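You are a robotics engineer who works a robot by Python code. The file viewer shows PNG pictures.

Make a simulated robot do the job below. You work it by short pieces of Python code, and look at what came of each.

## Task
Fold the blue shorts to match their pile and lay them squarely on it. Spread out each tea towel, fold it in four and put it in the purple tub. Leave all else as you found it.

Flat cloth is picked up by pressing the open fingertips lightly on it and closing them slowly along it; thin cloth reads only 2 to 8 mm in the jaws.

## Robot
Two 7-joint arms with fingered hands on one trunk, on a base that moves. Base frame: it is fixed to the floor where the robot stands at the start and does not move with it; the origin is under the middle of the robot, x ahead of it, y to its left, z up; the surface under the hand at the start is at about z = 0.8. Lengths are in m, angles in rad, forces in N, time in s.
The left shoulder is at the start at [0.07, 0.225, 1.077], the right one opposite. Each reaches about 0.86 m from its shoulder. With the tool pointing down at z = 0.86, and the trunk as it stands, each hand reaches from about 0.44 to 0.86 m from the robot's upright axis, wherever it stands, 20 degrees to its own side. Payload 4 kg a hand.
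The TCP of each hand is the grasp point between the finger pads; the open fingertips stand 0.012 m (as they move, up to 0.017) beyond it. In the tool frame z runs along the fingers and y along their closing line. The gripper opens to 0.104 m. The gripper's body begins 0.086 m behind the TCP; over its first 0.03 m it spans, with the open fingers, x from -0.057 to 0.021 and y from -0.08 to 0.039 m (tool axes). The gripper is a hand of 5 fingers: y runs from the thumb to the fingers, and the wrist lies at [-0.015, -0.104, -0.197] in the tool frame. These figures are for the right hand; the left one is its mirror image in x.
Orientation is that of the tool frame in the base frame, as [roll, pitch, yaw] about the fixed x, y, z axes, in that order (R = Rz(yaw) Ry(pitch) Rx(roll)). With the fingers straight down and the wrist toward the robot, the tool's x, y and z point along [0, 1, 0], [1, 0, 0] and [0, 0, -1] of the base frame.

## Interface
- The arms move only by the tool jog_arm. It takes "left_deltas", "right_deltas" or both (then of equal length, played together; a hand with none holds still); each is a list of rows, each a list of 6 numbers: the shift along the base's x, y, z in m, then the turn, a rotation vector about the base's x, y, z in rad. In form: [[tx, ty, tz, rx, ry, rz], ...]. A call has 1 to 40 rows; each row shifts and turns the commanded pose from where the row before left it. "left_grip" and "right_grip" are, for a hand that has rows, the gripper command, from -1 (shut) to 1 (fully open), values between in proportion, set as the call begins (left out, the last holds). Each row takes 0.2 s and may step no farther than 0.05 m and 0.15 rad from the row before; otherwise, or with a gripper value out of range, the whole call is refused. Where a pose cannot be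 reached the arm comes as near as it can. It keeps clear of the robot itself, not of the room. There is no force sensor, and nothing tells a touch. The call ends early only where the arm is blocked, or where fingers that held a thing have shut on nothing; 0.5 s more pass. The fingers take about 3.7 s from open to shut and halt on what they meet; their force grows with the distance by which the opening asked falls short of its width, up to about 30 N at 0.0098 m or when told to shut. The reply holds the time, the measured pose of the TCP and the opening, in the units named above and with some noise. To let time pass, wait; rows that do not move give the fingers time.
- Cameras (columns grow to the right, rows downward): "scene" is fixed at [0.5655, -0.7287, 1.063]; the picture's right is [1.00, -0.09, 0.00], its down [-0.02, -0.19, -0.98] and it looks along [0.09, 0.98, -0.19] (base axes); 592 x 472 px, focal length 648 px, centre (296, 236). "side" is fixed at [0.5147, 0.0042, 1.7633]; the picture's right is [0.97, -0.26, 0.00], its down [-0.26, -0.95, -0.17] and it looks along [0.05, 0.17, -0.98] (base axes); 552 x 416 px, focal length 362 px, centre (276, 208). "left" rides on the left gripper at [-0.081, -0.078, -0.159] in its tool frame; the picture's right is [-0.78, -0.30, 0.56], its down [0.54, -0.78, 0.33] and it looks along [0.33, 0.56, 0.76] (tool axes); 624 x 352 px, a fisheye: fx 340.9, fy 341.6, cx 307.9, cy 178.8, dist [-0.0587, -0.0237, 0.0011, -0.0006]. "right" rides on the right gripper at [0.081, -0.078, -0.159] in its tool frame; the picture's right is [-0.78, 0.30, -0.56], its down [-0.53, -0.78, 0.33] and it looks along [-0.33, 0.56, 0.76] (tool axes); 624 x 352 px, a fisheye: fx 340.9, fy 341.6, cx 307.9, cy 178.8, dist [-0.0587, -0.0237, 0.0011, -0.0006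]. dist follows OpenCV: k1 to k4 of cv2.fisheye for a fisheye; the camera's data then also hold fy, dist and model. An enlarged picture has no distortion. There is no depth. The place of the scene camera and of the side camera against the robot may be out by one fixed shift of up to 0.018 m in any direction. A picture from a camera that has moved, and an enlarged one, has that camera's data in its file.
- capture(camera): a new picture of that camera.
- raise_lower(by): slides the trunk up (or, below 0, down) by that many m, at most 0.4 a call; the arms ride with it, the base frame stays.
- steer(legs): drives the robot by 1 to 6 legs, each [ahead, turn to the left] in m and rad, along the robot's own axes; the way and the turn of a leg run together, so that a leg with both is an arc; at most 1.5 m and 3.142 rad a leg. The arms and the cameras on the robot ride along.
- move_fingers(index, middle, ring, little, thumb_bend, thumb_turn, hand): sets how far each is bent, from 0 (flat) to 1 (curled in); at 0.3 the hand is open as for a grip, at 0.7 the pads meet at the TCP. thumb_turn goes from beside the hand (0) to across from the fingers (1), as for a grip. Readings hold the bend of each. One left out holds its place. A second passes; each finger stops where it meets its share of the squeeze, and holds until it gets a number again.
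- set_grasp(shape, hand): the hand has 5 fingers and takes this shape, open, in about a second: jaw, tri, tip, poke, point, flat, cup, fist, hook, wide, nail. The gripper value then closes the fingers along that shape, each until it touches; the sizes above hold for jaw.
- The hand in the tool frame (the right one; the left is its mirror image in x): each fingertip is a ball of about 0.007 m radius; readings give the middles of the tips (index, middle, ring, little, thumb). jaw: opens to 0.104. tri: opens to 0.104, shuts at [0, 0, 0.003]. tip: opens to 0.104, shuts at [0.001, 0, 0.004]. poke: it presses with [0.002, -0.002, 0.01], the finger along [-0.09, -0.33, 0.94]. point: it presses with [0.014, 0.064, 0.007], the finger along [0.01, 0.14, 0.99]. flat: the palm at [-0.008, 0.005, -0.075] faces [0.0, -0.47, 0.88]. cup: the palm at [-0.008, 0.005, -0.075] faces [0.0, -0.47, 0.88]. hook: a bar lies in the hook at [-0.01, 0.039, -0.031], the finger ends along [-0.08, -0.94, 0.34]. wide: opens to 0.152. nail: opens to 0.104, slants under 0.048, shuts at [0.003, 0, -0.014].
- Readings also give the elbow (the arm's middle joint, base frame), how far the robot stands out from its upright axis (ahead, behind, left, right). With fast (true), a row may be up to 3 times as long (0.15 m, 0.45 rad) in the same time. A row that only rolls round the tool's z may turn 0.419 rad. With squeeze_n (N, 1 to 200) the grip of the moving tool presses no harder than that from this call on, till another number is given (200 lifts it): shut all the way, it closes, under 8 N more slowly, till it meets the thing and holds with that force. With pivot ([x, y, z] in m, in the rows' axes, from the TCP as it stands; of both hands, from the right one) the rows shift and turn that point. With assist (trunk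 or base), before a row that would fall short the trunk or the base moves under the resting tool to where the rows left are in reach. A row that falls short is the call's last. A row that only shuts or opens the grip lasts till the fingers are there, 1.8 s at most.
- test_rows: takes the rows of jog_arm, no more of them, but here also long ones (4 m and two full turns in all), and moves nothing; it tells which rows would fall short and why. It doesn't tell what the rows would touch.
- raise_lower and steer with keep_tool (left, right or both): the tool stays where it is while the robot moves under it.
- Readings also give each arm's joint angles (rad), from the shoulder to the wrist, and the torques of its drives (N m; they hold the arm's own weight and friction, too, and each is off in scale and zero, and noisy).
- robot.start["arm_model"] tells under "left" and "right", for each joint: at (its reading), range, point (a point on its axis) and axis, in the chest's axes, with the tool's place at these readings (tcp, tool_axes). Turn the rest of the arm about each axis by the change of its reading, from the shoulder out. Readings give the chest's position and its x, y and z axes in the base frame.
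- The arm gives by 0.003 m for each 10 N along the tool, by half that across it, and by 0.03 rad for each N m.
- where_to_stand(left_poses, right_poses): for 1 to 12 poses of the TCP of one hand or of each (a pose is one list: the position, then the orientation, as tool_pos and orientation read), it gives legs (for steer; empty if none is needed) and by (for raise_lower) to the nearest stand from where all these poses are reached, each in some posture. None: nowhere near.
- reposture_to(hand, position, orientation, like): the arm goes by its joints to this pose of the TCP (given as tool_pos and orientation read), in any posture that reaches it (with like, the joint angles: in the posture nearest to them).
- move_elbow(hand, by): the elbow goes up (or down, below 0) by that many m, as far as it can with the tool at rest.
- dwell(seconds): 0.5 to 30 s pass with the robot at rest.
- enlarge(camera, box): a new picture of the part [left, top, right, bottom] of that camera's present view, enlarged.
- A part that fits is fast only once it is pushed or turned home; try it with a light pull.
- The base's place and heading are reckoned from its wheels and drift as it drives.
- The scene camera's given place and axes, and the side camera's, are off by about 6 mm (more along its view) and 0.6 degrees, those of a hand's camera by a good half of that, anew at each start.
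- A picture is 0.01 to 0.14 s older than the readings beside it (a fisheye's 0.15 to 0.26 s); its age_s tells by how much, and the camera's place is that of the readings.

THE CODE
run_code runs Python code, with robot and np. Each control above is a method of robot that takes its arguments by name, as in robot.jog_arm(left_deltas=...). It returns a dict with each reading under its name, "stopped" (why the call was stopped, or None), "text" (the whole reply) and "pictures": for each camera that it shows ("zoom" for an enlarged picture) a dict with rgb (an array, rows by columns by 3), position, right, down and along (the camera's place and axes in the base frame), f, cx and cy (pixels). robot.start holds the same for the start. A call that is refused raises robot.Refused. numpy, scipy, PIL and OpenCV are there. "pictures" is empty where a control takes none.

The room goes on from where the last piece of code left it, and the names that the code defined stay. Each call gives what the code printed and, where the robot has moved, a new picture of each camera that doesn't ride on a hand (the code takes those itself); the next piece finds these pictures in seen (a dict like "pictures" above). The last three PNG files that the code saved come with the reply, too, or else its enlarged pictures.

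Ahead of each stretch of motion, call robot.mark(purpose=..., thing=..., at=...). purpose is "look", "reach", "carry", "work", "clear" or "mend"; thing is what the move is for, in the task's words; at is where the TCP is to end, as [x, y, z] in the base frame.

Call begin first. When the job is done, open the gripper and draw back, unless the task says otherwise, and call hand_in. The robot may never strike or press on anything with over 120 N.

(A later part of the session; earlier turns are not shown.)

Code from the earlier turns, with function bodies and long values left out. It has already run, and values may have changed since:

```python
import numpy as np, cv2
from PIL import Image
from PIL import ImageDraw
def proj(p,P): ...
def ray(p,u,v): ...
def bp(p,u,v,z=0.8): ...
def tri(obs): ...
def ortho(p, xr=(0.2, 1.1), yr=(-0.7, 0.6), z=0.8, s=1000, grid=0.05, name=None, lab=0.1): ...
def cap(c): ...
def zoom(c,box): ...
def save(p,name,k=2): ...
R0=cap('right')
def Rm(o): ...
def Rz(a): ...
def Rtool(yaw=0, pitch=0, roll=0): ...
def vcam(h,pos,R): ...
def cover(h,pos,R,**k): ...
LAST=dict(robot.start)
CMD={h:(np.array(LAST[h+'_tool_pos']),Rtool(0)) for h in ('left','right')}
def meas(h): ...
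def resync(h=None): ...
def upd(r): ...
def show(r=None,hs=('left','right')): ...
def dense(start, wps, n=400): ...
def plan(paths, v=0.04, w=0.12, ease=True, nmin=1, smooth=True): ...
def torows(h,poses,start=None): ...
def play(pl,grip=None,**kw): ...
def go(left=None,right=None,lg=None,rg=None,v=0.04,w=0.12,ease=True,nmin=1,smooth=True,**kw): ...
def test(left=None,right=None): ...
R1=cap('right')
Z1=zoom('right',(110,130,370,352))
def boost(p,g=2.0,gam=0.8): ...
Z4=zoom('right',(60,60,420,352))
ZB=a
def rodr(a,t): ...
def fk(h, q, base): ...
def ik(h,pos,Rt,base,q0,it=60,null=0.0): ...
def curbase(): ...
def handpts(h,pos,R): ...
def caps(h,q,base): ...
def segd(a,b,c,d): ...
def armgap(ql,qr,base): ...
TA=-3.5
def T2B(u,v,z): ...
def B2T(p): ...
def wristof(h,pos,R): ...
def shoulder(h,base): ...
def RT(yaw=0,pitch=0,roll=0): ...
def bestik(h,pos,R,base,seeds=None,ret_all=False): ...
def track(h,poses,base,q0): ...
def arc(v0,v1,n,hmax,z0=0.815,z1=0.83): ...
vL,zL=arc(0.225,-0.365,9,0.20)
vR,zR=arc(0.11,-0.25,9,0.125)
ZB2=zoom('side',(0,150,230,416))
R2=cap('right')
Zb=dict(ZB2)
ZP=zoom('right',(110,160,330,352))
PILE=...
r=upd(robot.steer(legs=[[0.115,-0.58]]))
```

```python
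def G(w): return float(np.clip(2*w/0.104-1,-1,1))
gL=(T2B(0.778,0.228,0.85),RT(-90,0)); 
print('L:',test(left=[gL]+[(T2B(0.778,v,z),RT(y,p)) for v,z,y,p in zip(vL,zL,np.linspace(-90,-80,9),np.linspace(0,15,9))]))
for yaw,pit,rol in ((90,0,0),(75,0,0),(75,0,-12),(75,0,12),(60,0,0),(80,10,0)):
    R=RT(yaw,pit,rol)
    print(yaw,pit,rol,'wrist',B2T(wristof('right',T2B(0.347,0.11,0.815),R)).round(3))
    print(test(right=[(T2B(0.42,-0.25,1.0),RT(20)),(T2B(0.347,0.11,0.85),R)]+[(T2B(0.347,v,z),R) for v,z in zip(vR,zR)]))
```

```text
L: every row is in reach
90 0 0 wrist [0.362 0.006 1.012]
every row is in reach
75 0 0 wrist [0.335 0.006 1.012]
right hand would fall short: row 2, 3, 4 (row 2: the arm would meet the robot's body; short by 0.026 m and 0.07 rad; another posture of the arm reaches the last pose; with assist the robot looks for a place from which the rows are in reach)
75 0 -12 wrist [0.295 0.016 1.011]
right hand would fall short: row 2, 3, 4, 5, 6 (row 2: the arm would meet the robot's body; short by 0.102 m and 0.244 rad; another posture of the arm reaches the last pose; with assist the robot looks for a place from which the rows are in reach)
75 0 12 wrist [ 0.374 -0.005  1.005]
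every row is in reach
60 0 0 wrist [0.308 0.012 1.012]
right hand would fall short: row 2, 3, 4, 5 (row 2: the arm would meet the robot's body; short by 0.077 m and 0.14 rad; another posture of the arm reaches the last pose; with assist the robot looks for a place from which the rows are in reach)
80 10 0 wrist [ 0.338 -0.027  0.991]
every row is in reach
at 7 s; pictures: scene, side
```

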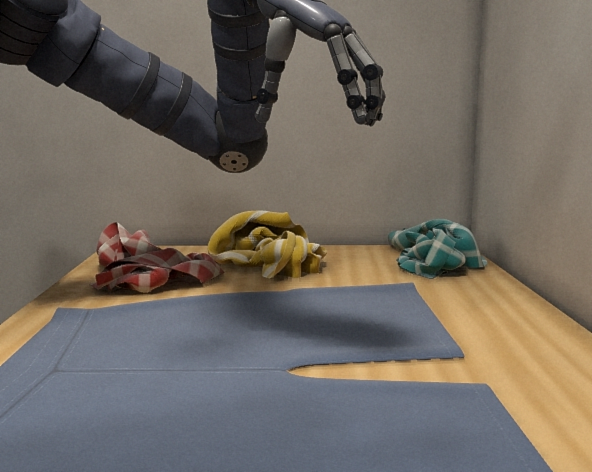

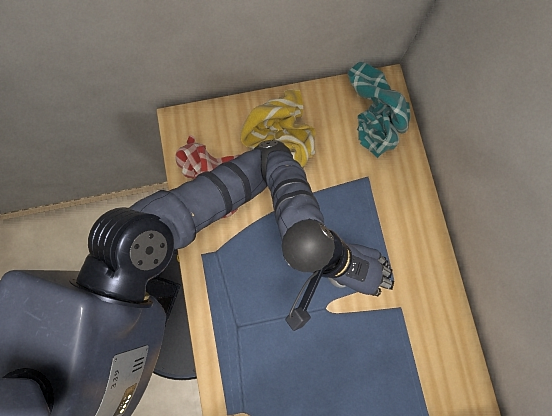

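```python
RR=RT(90,0,5); RL=RT(-90,0,0)
wl=[(T2B(0.73,0.13,0.97),RT(-62)),(T2B(0.778,0.228,0.845),RL)]
wr=[(T2B(0.44,-0.27,1.02),RT(10)),(T2B(0.349,0.112,0.845),RR)]
pl=plan({'left':wl,'right':wr},v=0.045,w=0.14); print(len(pl['left']))
print(robot.test_rows(left_deltas=torows('left',pl['left']),right_deltas=torows('right',pl['right']))['text'][:200])
robot.mark(purpose='reach',thing='blue shorts',at=wl[-1][0].round(3).tolist())
r=play(pl,{'left':G(0.045),'right':G(0.045)}); show()
print(LAST['left_fingertips'],LAST['right_fingertips'],LAST['left_bend'],LAST['left_joint torques'],LAST['right_joint torques'])
Lc=cap('left'); Rc=cap('right'); save(Lc,'left.png'); save(Rc,'right.png')
```

```text
24
every row is in reach
left fingertips at the last pose, as now bent (base frame): [[0.781, 0.123, 0.842], [0.798, 0.121, 0.841], [0.815, 0.119, 0.845], [0.83, 0.121, 0.864], [0.794, 0.239, 0.843]]
rig
t 12.1 stopped: None base [0.1133, -0.0345, -0.576] chest z 1.1769
  left [0.7902 0.1807 0.8448] err [-0.3  0.6 -0.2] 0.2deg w 0.0452 q [0.279, 1.019, 0.106, 1.138, 1.557, -1.609, -1.421] elb [0.504, 0.317, 1.018]
  right [0.3545 0.0912 0.8448] err [-0.7  0.7 -0.2] 0.1deg w 0.0454 q [1.229, -0.295, -1.819, 1.778, 1.279, -0.857, 0.045] elb [0.354, -0.323, 1.068]
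[[-0.006, 0.0301, 0.004], [0.0113, 0.0299, 0.0037], [0.0267, 0.0311, 0.0013], [0.0436, 0.0322, -0.012], [0.0, -0.0295, 0.0029]] [[0.0059, 0.0301, 0.0036], [-0.0111, 0.0294, 0.0042], [-0.027, 0.0309, 0.0006], [-0.0433, 0.0325, -0.0122], [-0.0001, -0.0302, 0.0028]] [0.53, 0.53, 0.52, 0.52, 0.52, 1.0] [9.38, 15.25, 4.68, 3.79, 0.86, 0.13, 0.04] [11.29, -4.5, 6.84, 2.53, -0.02, 0.69, -0.08]
at 12 s; pictures: scene, side, left.png, right.png
```

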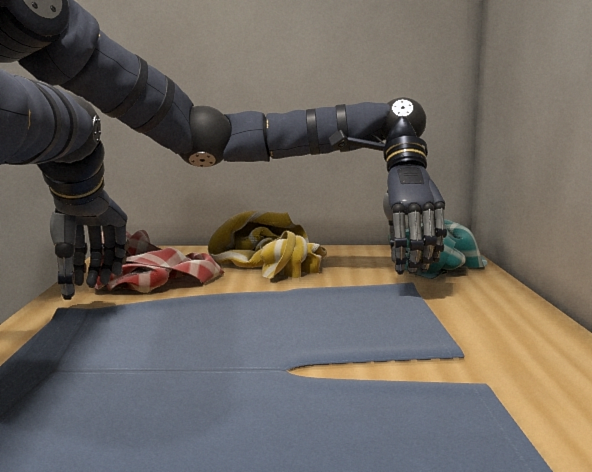

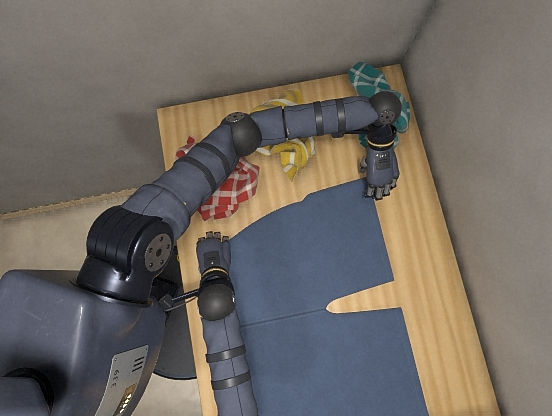

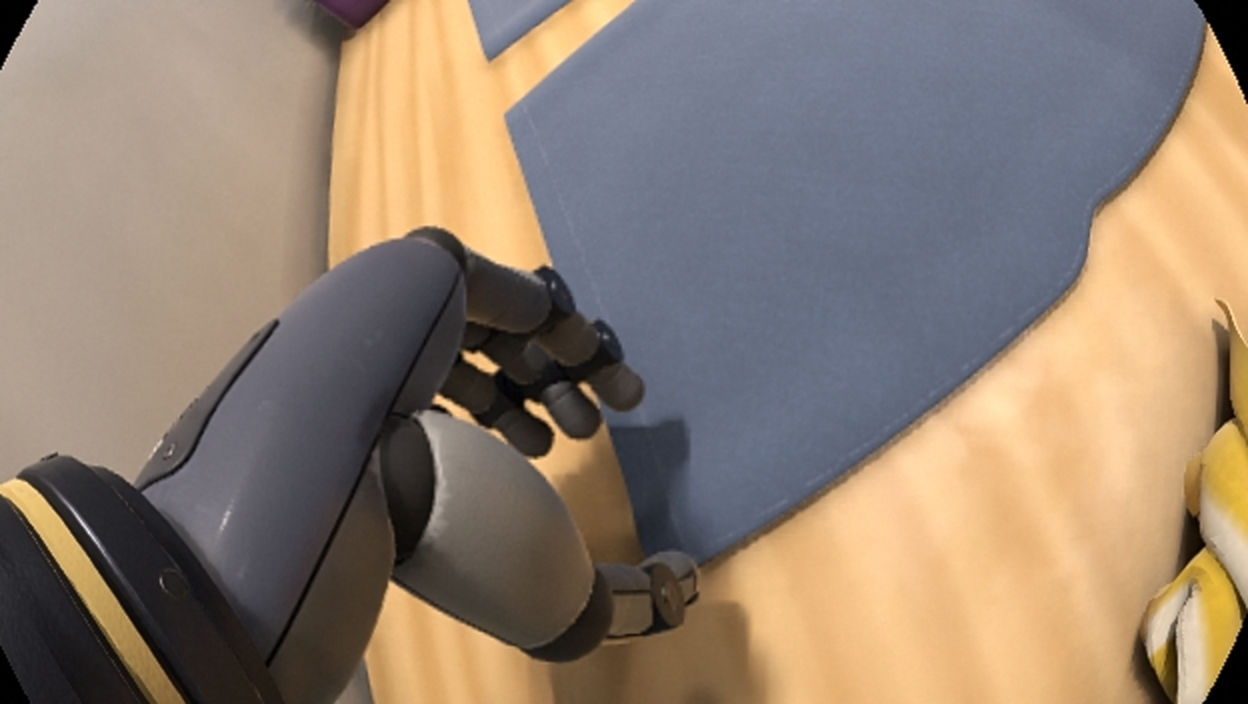

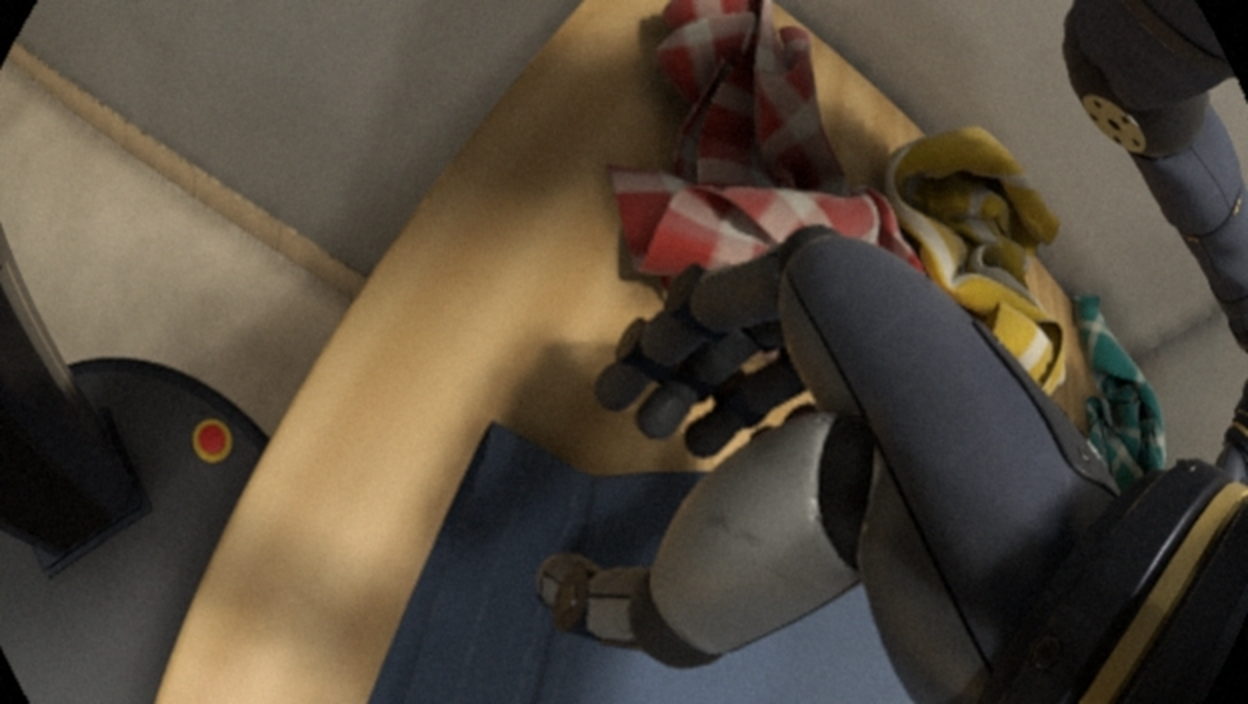

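```python
def toT(p):
    q=dict(p); M=Rz(-TA)
    for k in ('position','right','down','along'): q[k]=M@np.asarray(p[k])
    return q
def tips(h):
    p,R=meas(h); return np.array([p+R@np.array(t) for t in LAST[h+'_fingertips']])
def oT(p,ur,vr,z=0.803,s=2000,name=None,marks=(),grid=0.05,lab=0.05):
    I=ortho(toT(p),xr=ur,yr=vr,z=z,s=s,grid=grid,lab=lab); d=ImageDraw.Draw(I)
    for m in marks:
        x=(vr[1]-m[1])*s; y=(ur[1]-m[0])*s; rr=0.007*s; d.ellipse([x-rr,y-rr,x+rr,y+rr],outline=(0,255,0))
    if name: I.save(name)
    return I
def side_by_side(ims,name):
    H=max(i.height for i in ims); big=Image.new('RGB',(sum(i.width for i in ims),H)); x=0
    for i in ims: big.paste(i,(x,0)); x+=i.width
    big.save(name)
a=oT(Lc,(0.65,0.9),(0.08,0.33),marks=[B2T(t) for t in tips('left')],s=2400)
b=oT(boost(Rc,1.8),(0.23,0.48),(0.0,0.25),marks=[B2T(t) for t in tips('right')],s=2400)
side_by_side([a,b],'z1.png')
def overlay(p,pts,name=None,k=1.5,rad=0.007):
    im=Image.fromarray(p['rgb']); im=im.resize((int(im.width*k),int(im.height*k)),Image.LANCZOS); d=ImageDraw.Draw(im)
    for P in pts:
        u,v=proj(p,P)*k; rr=rad*p['f']*k/np.linalg.norm(np.asarray(P)-p['position']); d.ellipse([u-rr,v-rr,u+rr,v+rr],outline=(0,255,0))
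    if name: im.save(name)
    return im
za=zoom('scene',(370,220,470,300)); zb=zoom('scene',(30,240,130,320)); 
side_by_side([overlay(za,tips('left'),k=1.1),overlay(zb,tips('right'),k=1.1)],'z2.png')
zc=zoom('side',(350,160,420,215)); zd=zoom('side',(180,215,250,270))
side_by_side([overlay(zc,tips('left'),k=1.1),overlay(zd,tips('right'),k=1.1)],'z3.png')
```

```text
at 12 s; pictures: z1.png, z2.png, z3.png
```

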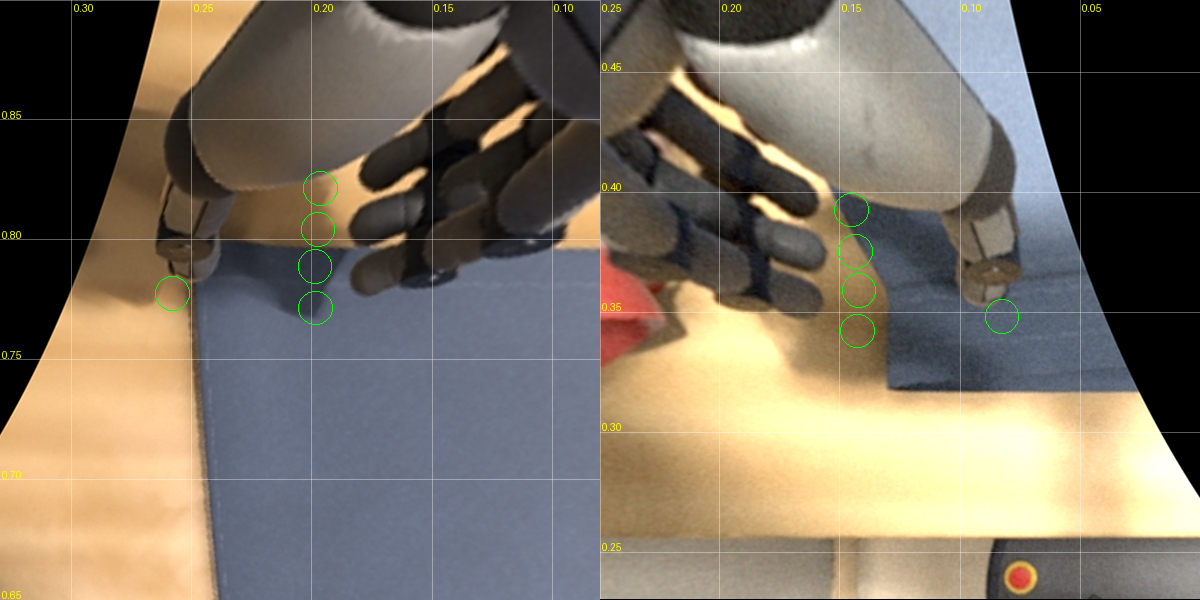

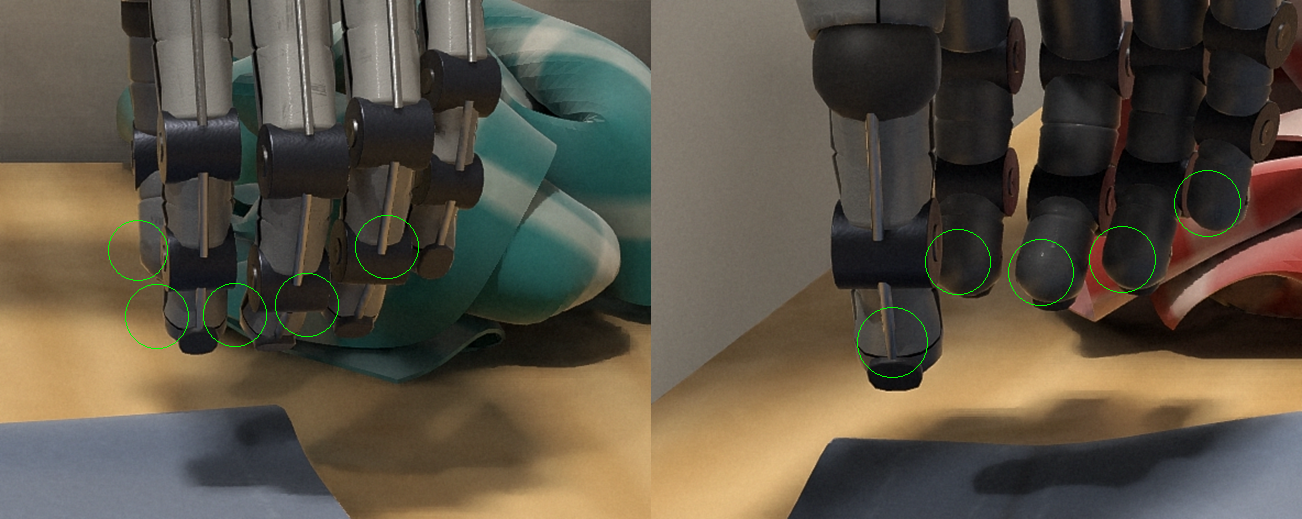

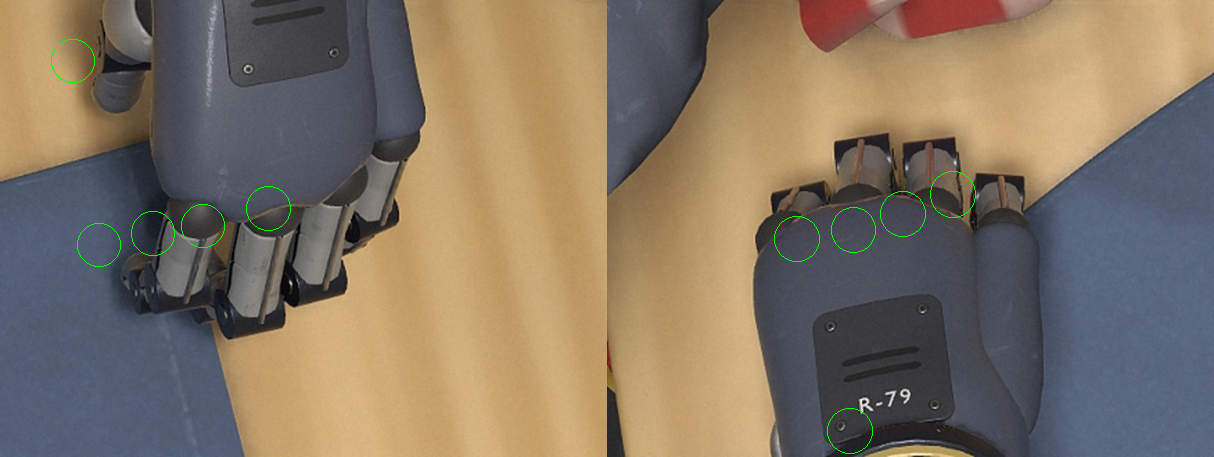

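```python
def force(h,tau0,tau1=None):
    q=np.array(LAST[h+'_joint angles']); p,R,pts,axs=fk(h,q,curbase()); J=np.cross(axs,p-pts)
    d=np.array(tau1 if tau1 is not None else LAST[h+'_joint torques'])-np.array(tau0)
    return -np.linalg.lstsq(J,d,rcond=None)[0]
tau={h:LAST[h+'_joint torques'] for h in ('left','right')}
r=go(left=[(T2B(0.770,0.234,0.825),RL),(T2B(0.770,0.234,0.811),RL)],right=[(T2B(0.342,0.114,0.825),RR),(T2B(0.342,0.114,0.811),RR)],v=0.012); show()
for h in ('left','right'): print(LAST[h+'_fingertips'],LAST[h+'_bend'],LAST[h+'_joint torques'],force(h,tau[h]).round(1))
za=zoom('scene',(370,240,470,320)); zb=zoom('scene',(30,260,130,340)); 
side_by_side([overlay(za,[],k=1.1),overlay(zb,[],k=1.1)],'z2.png')
```

```text
t 13.4 stopped: None base [0.1133, -0.0345, -0.576] chest z 1.177
  left [0.7828 0.1868 0.8128] err [-0.   0.2  1.8] 0.3deg w 0.0454 q [0.223, 0.991, 0.119, 1.11, 1.548, -1.566, -1.482] elb [0.495, 0.317, 1.007]
  right [0.3477 0.0937 0.8134] err [-0.6  0.8  2.4] 0.3deg w 0.0456 q [1.031, -0.257, -1.798, 1.747, 1.15, -0.949, -0.028] elb [0.328, -0.32, 1.012]
[[-0.006, 0.0301, 0.004], [0.0102, 0.0292, 0.0027], [0.0267, 0.0311, 0.0013], [0.0436, 0.0322, -0.012], [0.0, -0.0295, 0.0029]] [0.53, 0.53, 0.52, 0.52, 0.52, 1.0] [7.99, 13.21, 3.6, 2.59, 0.43, 0.15, -0.06] [-1.1  0.7  5.5]
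[[0.0059, 0.0301, 0.0036], [-0.0113, 0.03, 0.0037], [-0.027, 0.0309, 0.0006], [-0.0433, 0.0325, -0.0122], [-0.0001, -0.0302, 0.0028]] [0.53, 0.53, 0.52, 0.52, 0.51, 1.0] [10.29, -5.51, 4.54, 2.87, 0.05, 0.13, -0.21] [ 2.7 -2.2  4.3]
at 13 s; pictures: scene, side, z2.png
```

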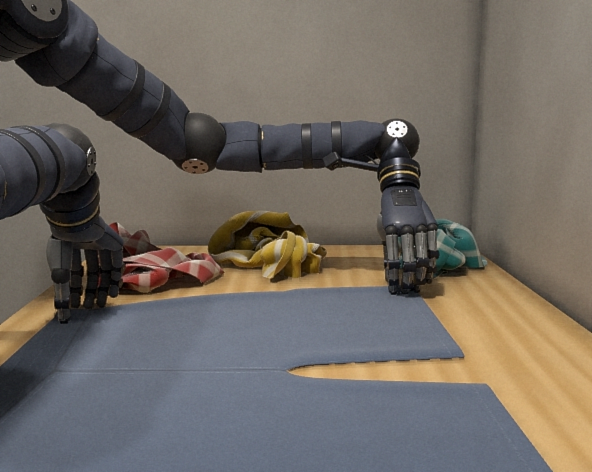

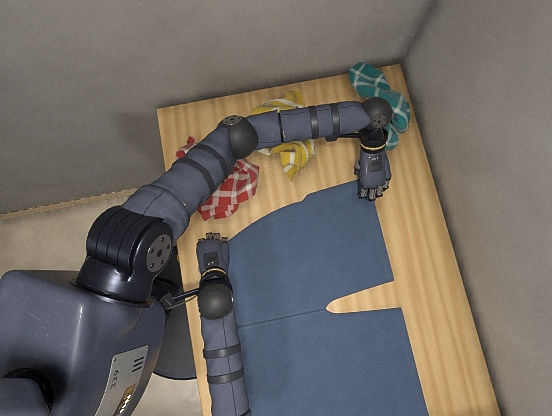

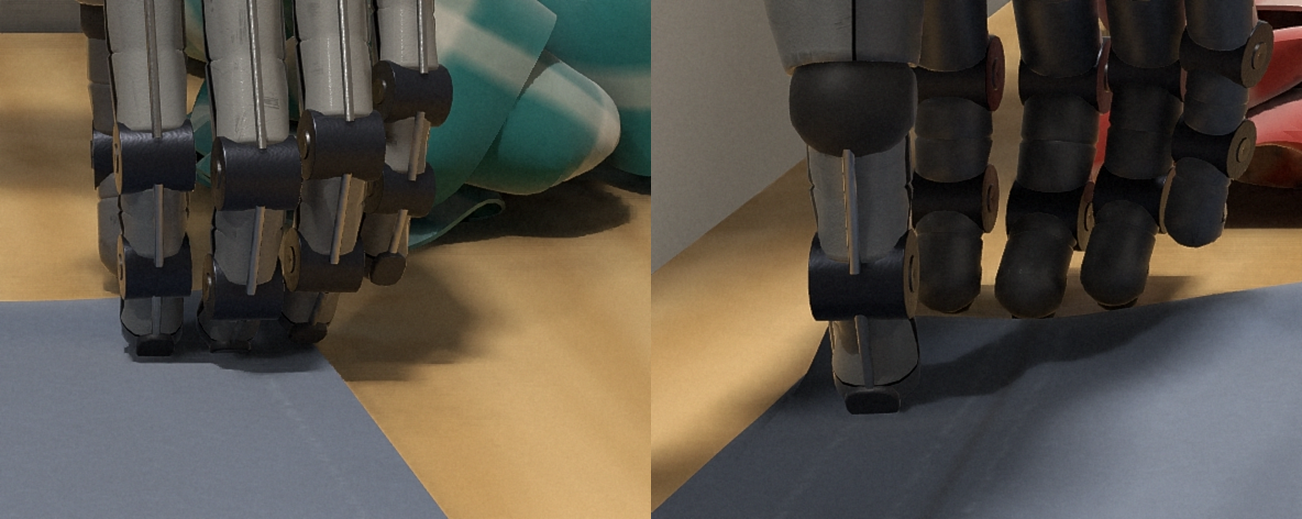

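```python
def hold(hs,n,grip=None,**kw):
    return play({h:[CMD[h]]*n for h in hs},grip,**kw)
robot.mark(purpose='work',thing='blue shorts',at=T2B(0.770,-0.36,0.83).round(3).tolist())
r=hold(('left','right'),9,{'left':-1,'right':-1}); show()
for h in ('left','right'): print(LAST[h+'_fingertips'],LAST[h+'_bend'],LAST[h+'_joint torques'],force(h,tau[h]).round(1))
za=zoom('scene',(370,240,470,320)); zb=zoom('scene',(30,260,130,340)); 
side_by_side([overlay(za,[],k=1.1),overlay(zb,[],k=1.1)],'z2.png')
def hz(h,box=None,g=1.3):
    box=box or ((230,150,410,330) if h=='left' else (214,150,394,330))
    return overlay(boost(zoom(h,box),g,0.9),[],k=1.0)
side_by_side([hz('left'),hz('right',g=2)],'z3.png')
```

```text
t 17.7 stopped: None base [0.1133, -0.0345, -0.576] chest z 1.1768
  left [0.7826 0.1868 0.8132] err [-0.2  0.2  2.2] 0.2deg w 0.0 q [0.222, 0.993, 0.12, 1.117, 1.546, -1.564, -1.478] elb [0.495, 0.317, 1.007]
  right [0.3485 0.0934 0.8142] err [0.2 0.5 3.2] 0.4deg w 0.0 q [1.033, -0.257, -1.796, 1.749, 1.148, -0.949, -0.028] elb [0.328, -0.32, 1.012]
[[-0.0087, 0.0065, 0.0044], [0.011, 0.001, 0.0034], [0.0265, -0.0015, 0.0008], [0.042, 0.0022, -0.012], [0.0004, 0.0051, 0.0018]] [0.7, 0.72, 0.72, 0.72, 0.7, 1.0] [8.02, 13.66, 4.08, 2.99, 0.48, 0.32, -0.05] [-1.   0.5  4.4]
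[[0.0065, 0.0006, 0.0031], [-0.0116, -0.0009, 0.0039], [-0.0287, -0.0005, 0.0], [-0.0428, 0.0016, -0.0114], [-0.0003, -0.0172, 0.0023]] [0.71, 0.72, 0.72, 0.72, 0.62, 1.0] [8.84, -5.66, 4.21, 2.6, 0.22, 0.17, -0.08] [ 3.1 -4.8  7.2]
at 19 s; pictures: scene, side, z2.png, z3.png
```

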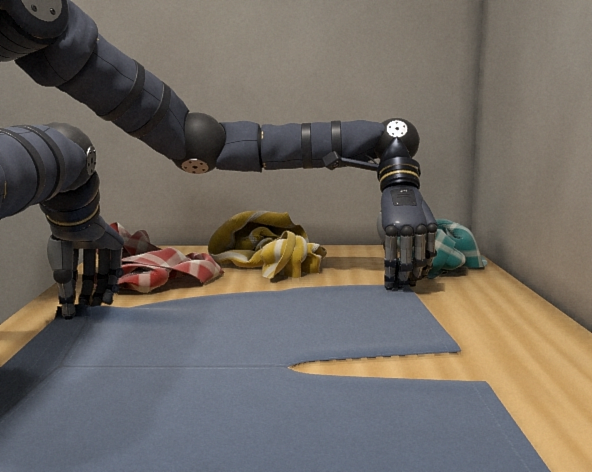

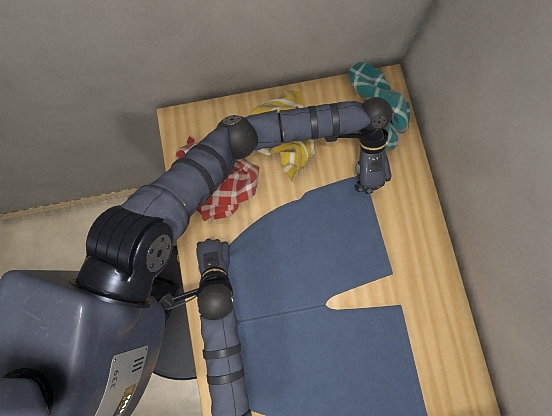

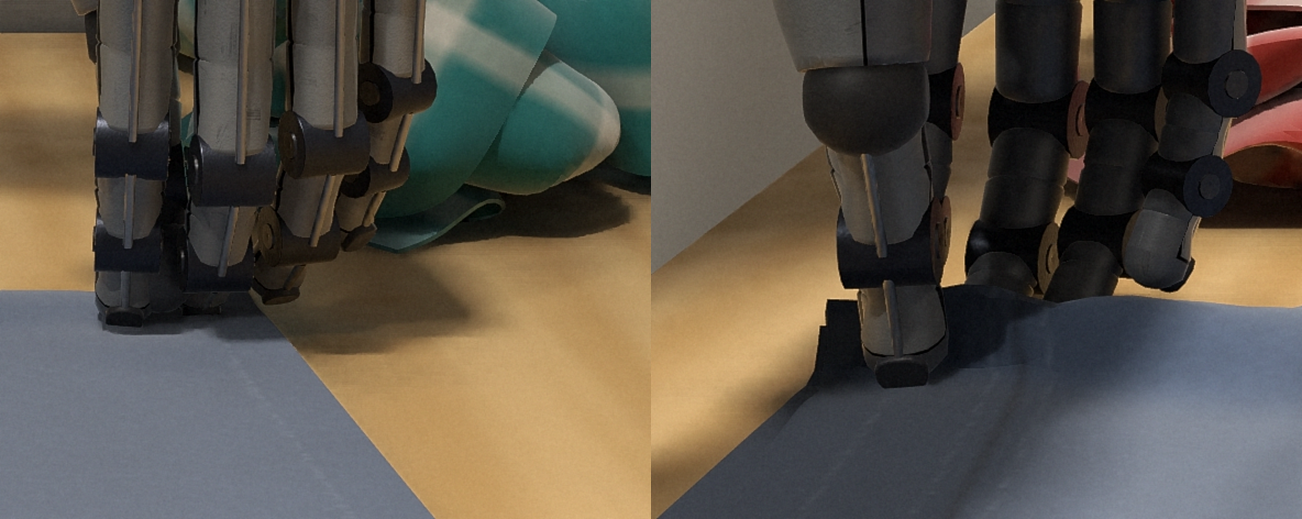

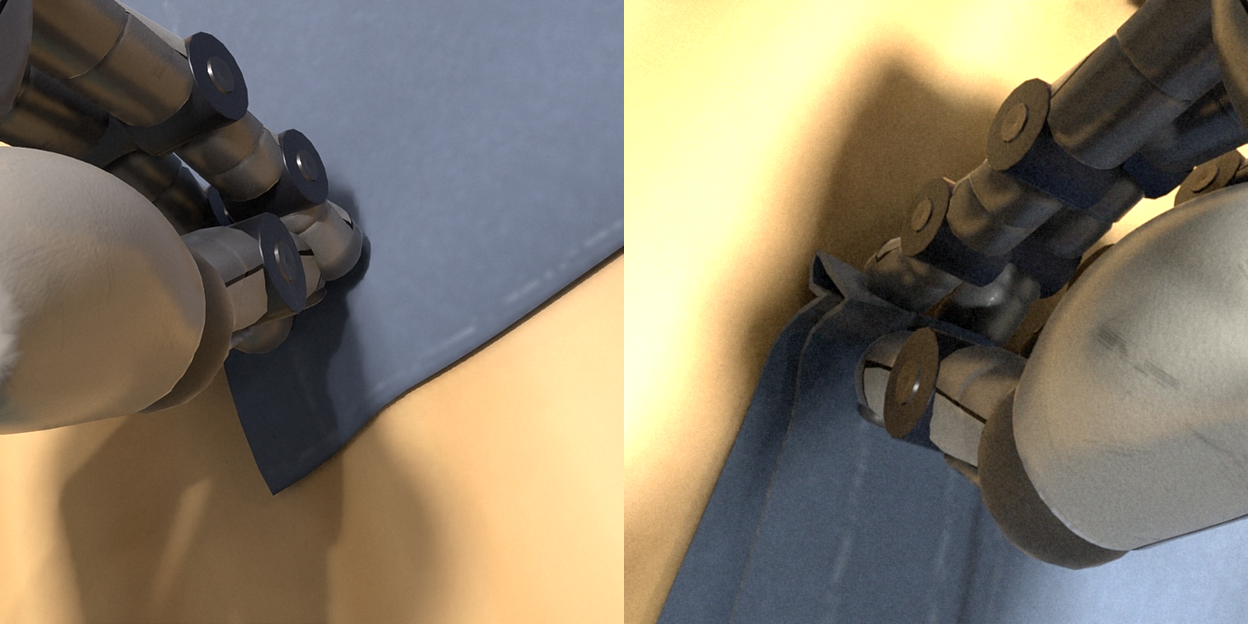

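```python
zl=zoom('left',(230,150,410,330))
print('corner',B2T(bp(zl,274,493,0.804)).round(4),'edge',B2T(bp(zl,500,325,0.804)).round(4),B2T(bp(zl,620,248,0.804)).round(4),'hem',B2T(bp(zl,228,360,0.804)).round(4))
c=B2T(bp(zl,274,493,0.804))
RL=RT(-90,4,0); gu,gv=c[0]-0.030,c[1]-0.020
robot.mark(purpose='mend',thing='blue shorts',at=T2B(gu,gv,0.811).round(3).tolist())
p0=B2T(CMD['left'][0])
r=go(left=[(T2B(p0[0],p0[1],0.826),RT(-90,1)),(T2B(gu,gv,0.828),RL)],lg=G(0.05),v=0.008,nmin=8); show(hs=['left'])
print(LAST['left_fingertips']); tau['left']=LAST['left_joint torques']
Lc=cap('left'); oT(Lc,(0.65,0.9),(0.1,0.35),marks=[B2T(t) for t in tips('left')],s=2400,name='z1.png')
```

```text
corner [0.7875 0.2639 0.804 ] edge [0.7364 0.2566 0.804 ] [0.713  0.2548 0.804 ] hem [0.7887 0.2374 0.804 ]
t 23.7 stopped: None base [0.1133, -0.0345, -0.576] chest z 1.1768
  left [0.7703 0.1974 0.8287] err [-0.6  0.2  0.7] 0.2deg w 0.0476 q [0.124, 1.011, 0.23, 1.152, 1.625, -1.595, -1.491] elb [0.482, 0.331, 1.009]
[[-0.0058, 0.032, 0.0039], [0.0103, 0.0325, 0.0041], [0.0265, 0.0324, 0.0003], [0.0426, 0.0348, -0.0127], [0.0001, -0.0334, 0.0046]]
at 24 s; pictures: scene, side, z1.png
```

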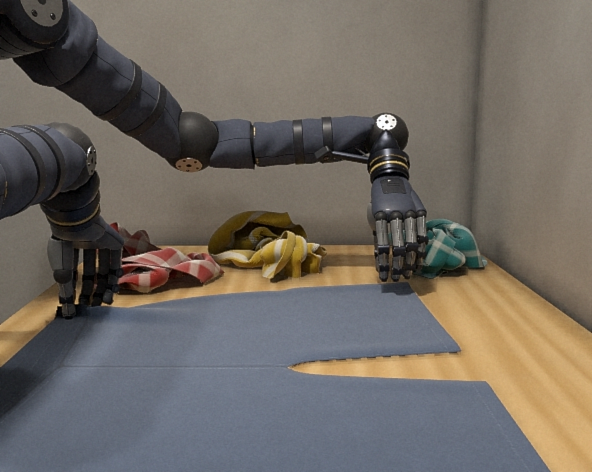

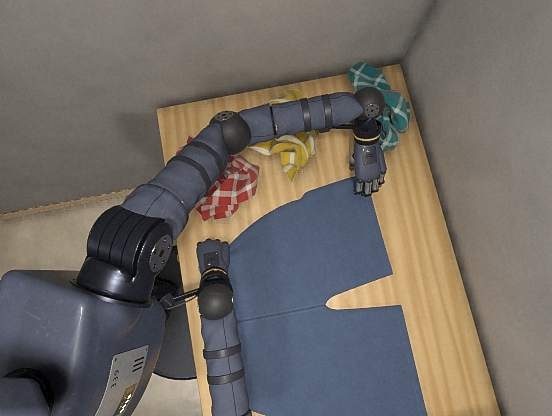

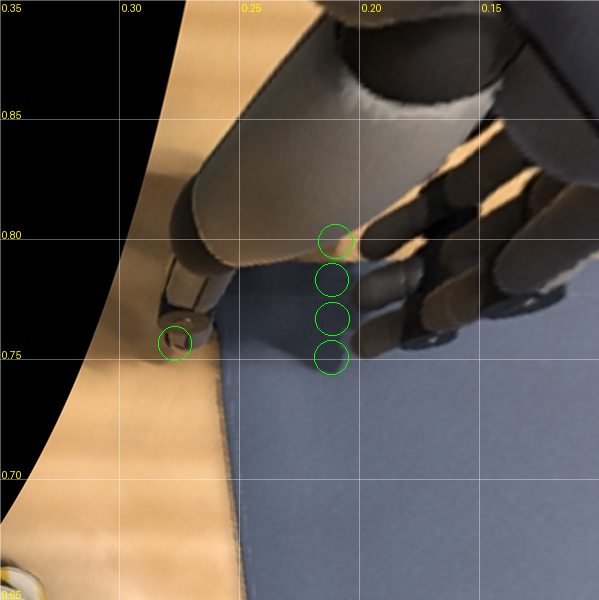

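```python
RL=RT(-90,3,0); gv-=0.004
r=go(left=[(T2B(gu,gv,0.8105),RL)],v=0.008); show(hs=['left']); print(LAST['left_fingertips'],force('left',tau['left']).round(1))
r=hold(('left',),3,{'left':-1}); show(hs=['left']); print(LAST['left_fingertips'],LAST['left_bend'],force('left',tau['left']).round(1))
za=zoom('scene',(350,240,450,320)); side_by_side([overlay(za,[],k=1.1),hz('left')],'z2.png')
```

```text
t 25.0 stopped: None base [0.1133, -0.0345, -0.576] chest z 1.1769
  left [0.7705 0.1935 0.8131] err [-0.2  0.3  2.6] 0.1deg w 0.0504 q [0.136, 0.99, 0.202, 1.138, 1.599, -1.571, -1.503] elb [0.483, 0.326, 1.003]
[[-0.0058, 0.032, 0.0039], [0.0103, 0.0325, 0.0041], [0.0265, 0.0324, 0.0003], [0.0426, 0.0348, -0.0127], [0.0005, -0.0346, 0.0027]] [0.3 0.8 4.8]
t 27.9 stopped: None base [0.1133, -0.0345, -0.576] chest z 1.1769
  left [0.7705 0.193  0.8152] err [-0.2 -0.2  4.7] 0.3deg w 0.0 q [0.134, 0.991, 0.206, 1.141, 1.6, -1.571, -1.501] elb [0.483, 0.326, 1.004]
[[-0.0057, 0.0015, 0.0043], [0.0088, -0.0004, 0.0036], [0.0277, 0.0003, 0.0014], [0.043, 0.0022, -0.0117], [-0.0004, -0.0123, 0.0036]] [0.7, 0.71, 0.72, 0.72, 0.69, 1.0] [-0.5  0.   7.7]
at 28 s; pictures: scene, side, z2.png
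```

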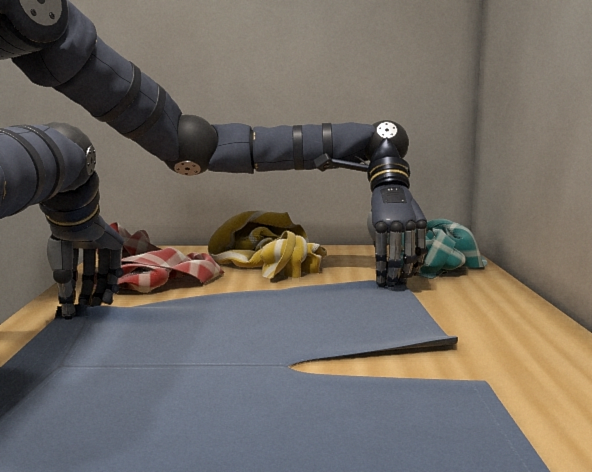

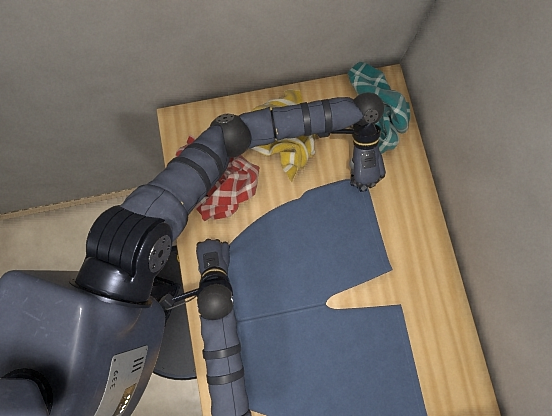

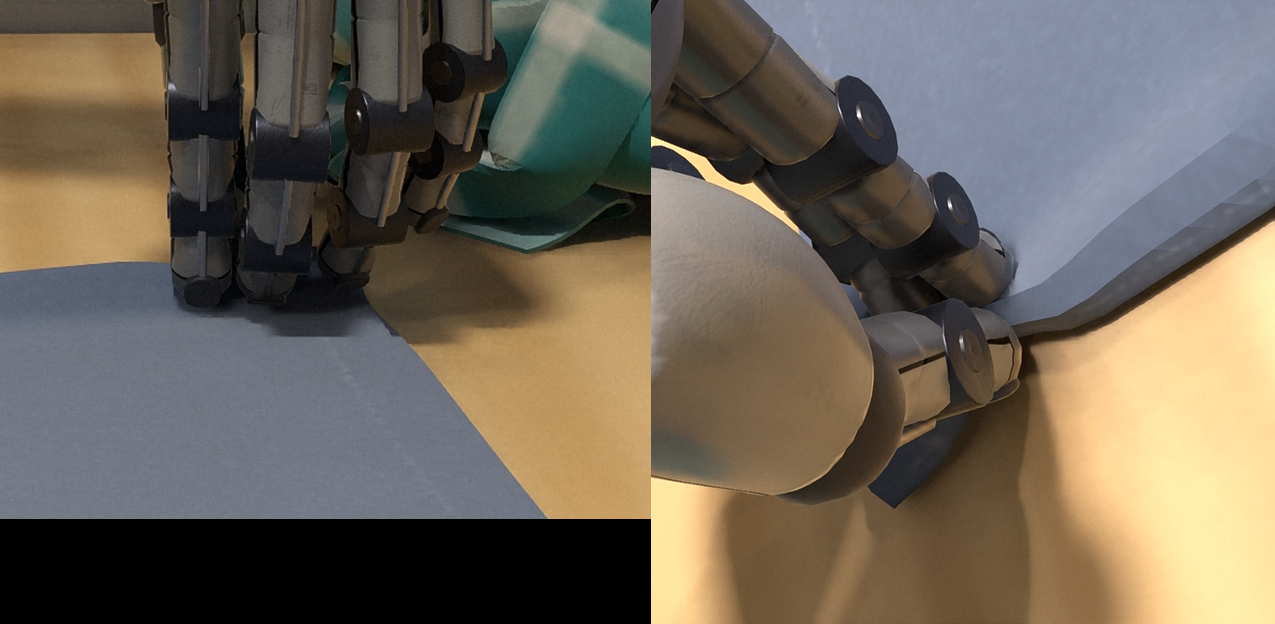

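```python
SIDE_OFF=T2B(-0.013,0.012,0); SCENE_OFF=np.array([-0.005,0.003,0.0])
def fix(p,off): q=dict(p); q['position']=np.asarray(p['position'])+off; return q
def side(box=None): return fix(zoom('side',box) if box else cap('side'),SIDE_OFF)
def scene(box=None): return fix(zoom('scene',box) if box else cap('scene'),SCENE_OFF)
a=side((170,160,450,416)); oT(a,(0.25,0.9),(-0.45,0.33),s=1500,name='z1.png',marks=[B2T(meas(h)[0]) for h in ('left','right')])
def foldpath(s0,s1,L,n=9,z0=0.815,z1=0.83,top=0.88,p=1.45):
    # from coordinate s0 over the hinge to s1, between a triangle and a circle
    a=np.linspace(0,np.pi,n); c=np.sign(np.cos(a))*np.abs(np.cos(a))**(2/p); s=np.abs(np.sin(a))**(2/p)
    return (s0+s1)/2+(s0-s1)/2*c, z0+(z1-z0)*a/np.pi+top*L*s
```

```text
at 28 s; pictures: z1.png
```

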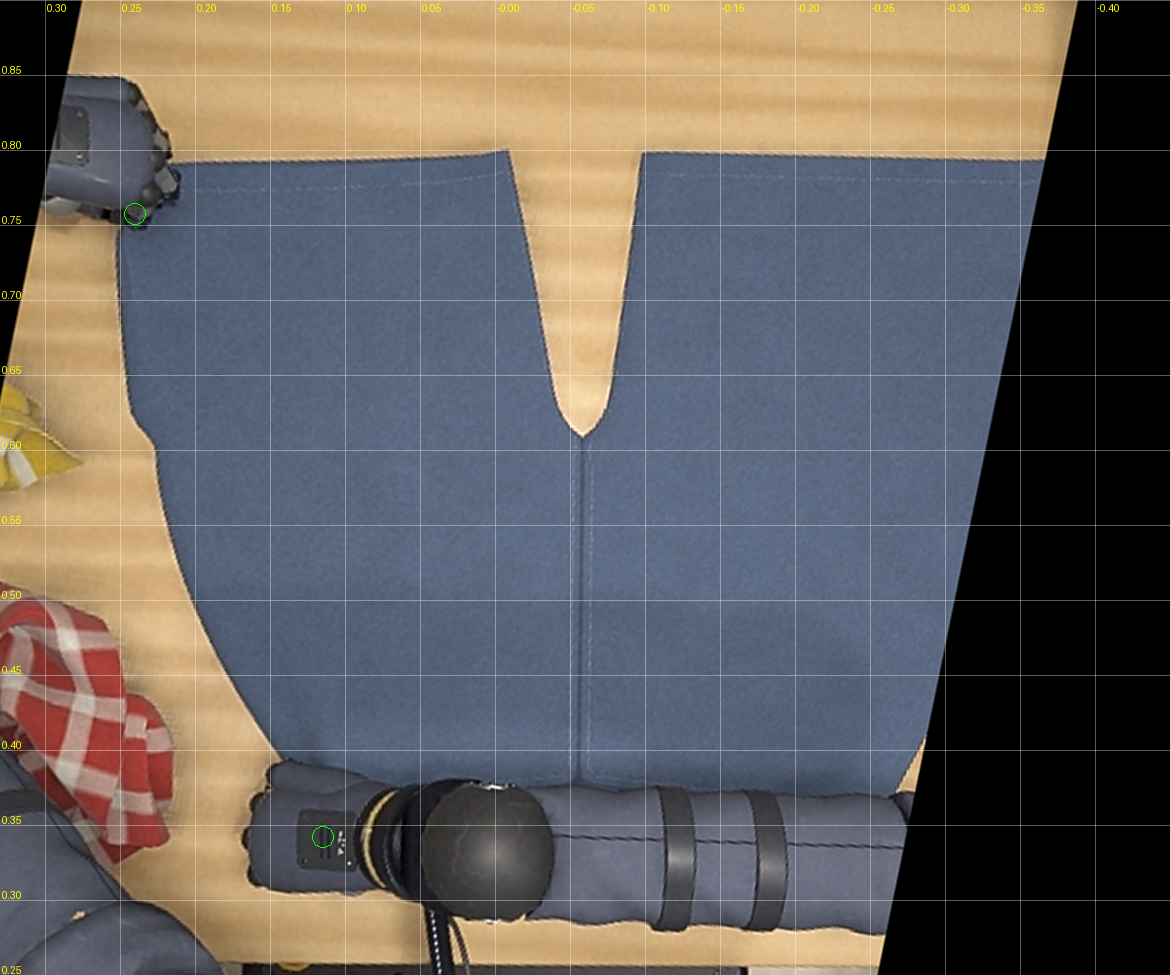

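```python
n=9
vl,zl_=foldpath(0.240,-0.322,0.277,n); vr,zr_=foldpath(0.114,-0.222,0.165,n)
WL=[(T2B(u,v,z),RT(-90,p)) for u,v,z,p in zip(np.linspace(gu,gu+0.005,n),vl,zl_,np.linspace(3,-10,n))]
WR=[(T2B(0.342,v,z),RT(90,p,5)) for v,z,p in zip(vr,zr_,np.linspace(0,25,n))]
print(np.round(np.c_[vl,zl_,vr,zr_],3))
pl=plan({'left':WL[1:-1],'right':WR[1:-1]},v=0.03)
print(len(pl['left']),test(left=WL[1:],right=WR[1:]))
half={h:pl[h][:10] for h in pl}
r=play(half); show()
print(LAST['left_fingertips'],LAST['right_fingertips'])
```

```text
[[ 0.24   0.815  0.114  0.815]
 [ 0.211  0.882  0.097  0.855]
 [ 0.133  0.97   0.05   0.909]
 [ 0.034  1.039 -0.009  0.951]
 [-0.041  1.066 -0.054  0.968]
 [-0.116  1.043 -0.099  0.955]
 [-0.215  0.977 -0.158  0.916]
 [-0.293  0.893 -0.205  0.867]
 [-0.322  0.83  -0.222  0.83 ]]
25 every row is in reach
t 30.5 stopped: None base [0.1133, -0.0344, -0.576] chest z 1.1775
  left [0.7614 0.0179 1.0229] err [-0.2  0.8  0.1] 0.3deg w 0.0 q [0.771, 0.96, -0.164, 1.531, 1.525, -1.77, -0.764] elb [0.565, 0.26, 1.054]
  right [ 0.3418 -0.0109  0.9412] err [-0.1  1.5  0.4] 0.4deg w 0.0 q [1.1, 0.099, -1.431, 2.143, 1.389, -1.114, -0.124] elb [0.288, -0.432, 1.03]
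[[-0.0062, 0.0023, 0.0038], [0.0089, -0.0006, 0.004], [0.0277, 0.0003, 0.0014], [0.043, 0.0022, -0.0117], [-0.0004, -0.0123, 0.0036]] [[0.0072, 0.0006, 0.0032], [-0.0101, 0.0008, 0.0054], [-0.0287, -0.0005, 0.0], [-0.0428, 0.0016, -0.0114], [-0.0001, -0.0158, 0.0018]]
at 31 s; pictures: scene, side
```

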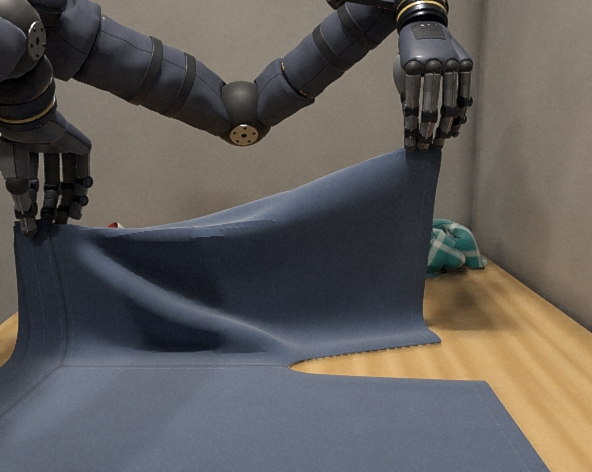

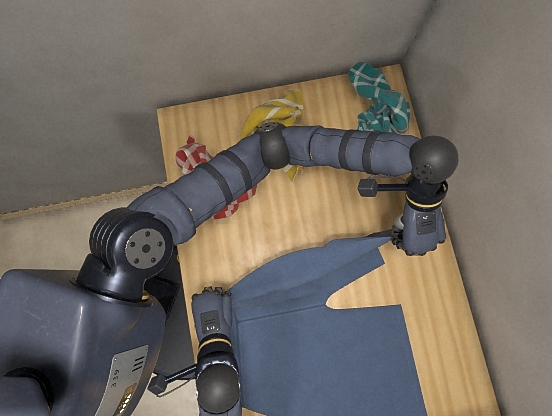

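```python
WL=[(T2B(0.768,v,z),RT(-90,p)) for v,z,p in zip(vl,zl_,np.linspace(3,-10,n))]
r=go(left=WL[4:-1],right=WR[4:-1],v=0.03); show()
Lc=cap('left'); Rc=cap('right'); save(Lc,'left.png'); save(boost(Rc,1.5),'right.png')
```

```text
t 35.9 stopped: None base [0.1133, -0.0345, -0.576] chest z 1.1767
  left [ 0.7485 -0.3384  0.8928] err [-0.2  0.9 -0.1] 0.4deg w 0.0 q [1.192, 0.138, -0.737, 0.726, 1.051, -1.349, -0.709] elb [0.572, -0.026, 1.069]
  right [ 0.3286 -0.2248  0.8666] err [-0.3  0.3 -0.1] 0.3deg w 0.0 q [0.757, 0.78, -1.157, 2.033, 1.932, -1.169, -1.14] elb [0.075, -0.539, 1.003]
at 36 s; pictures: scene, side, left.png, right.png
```

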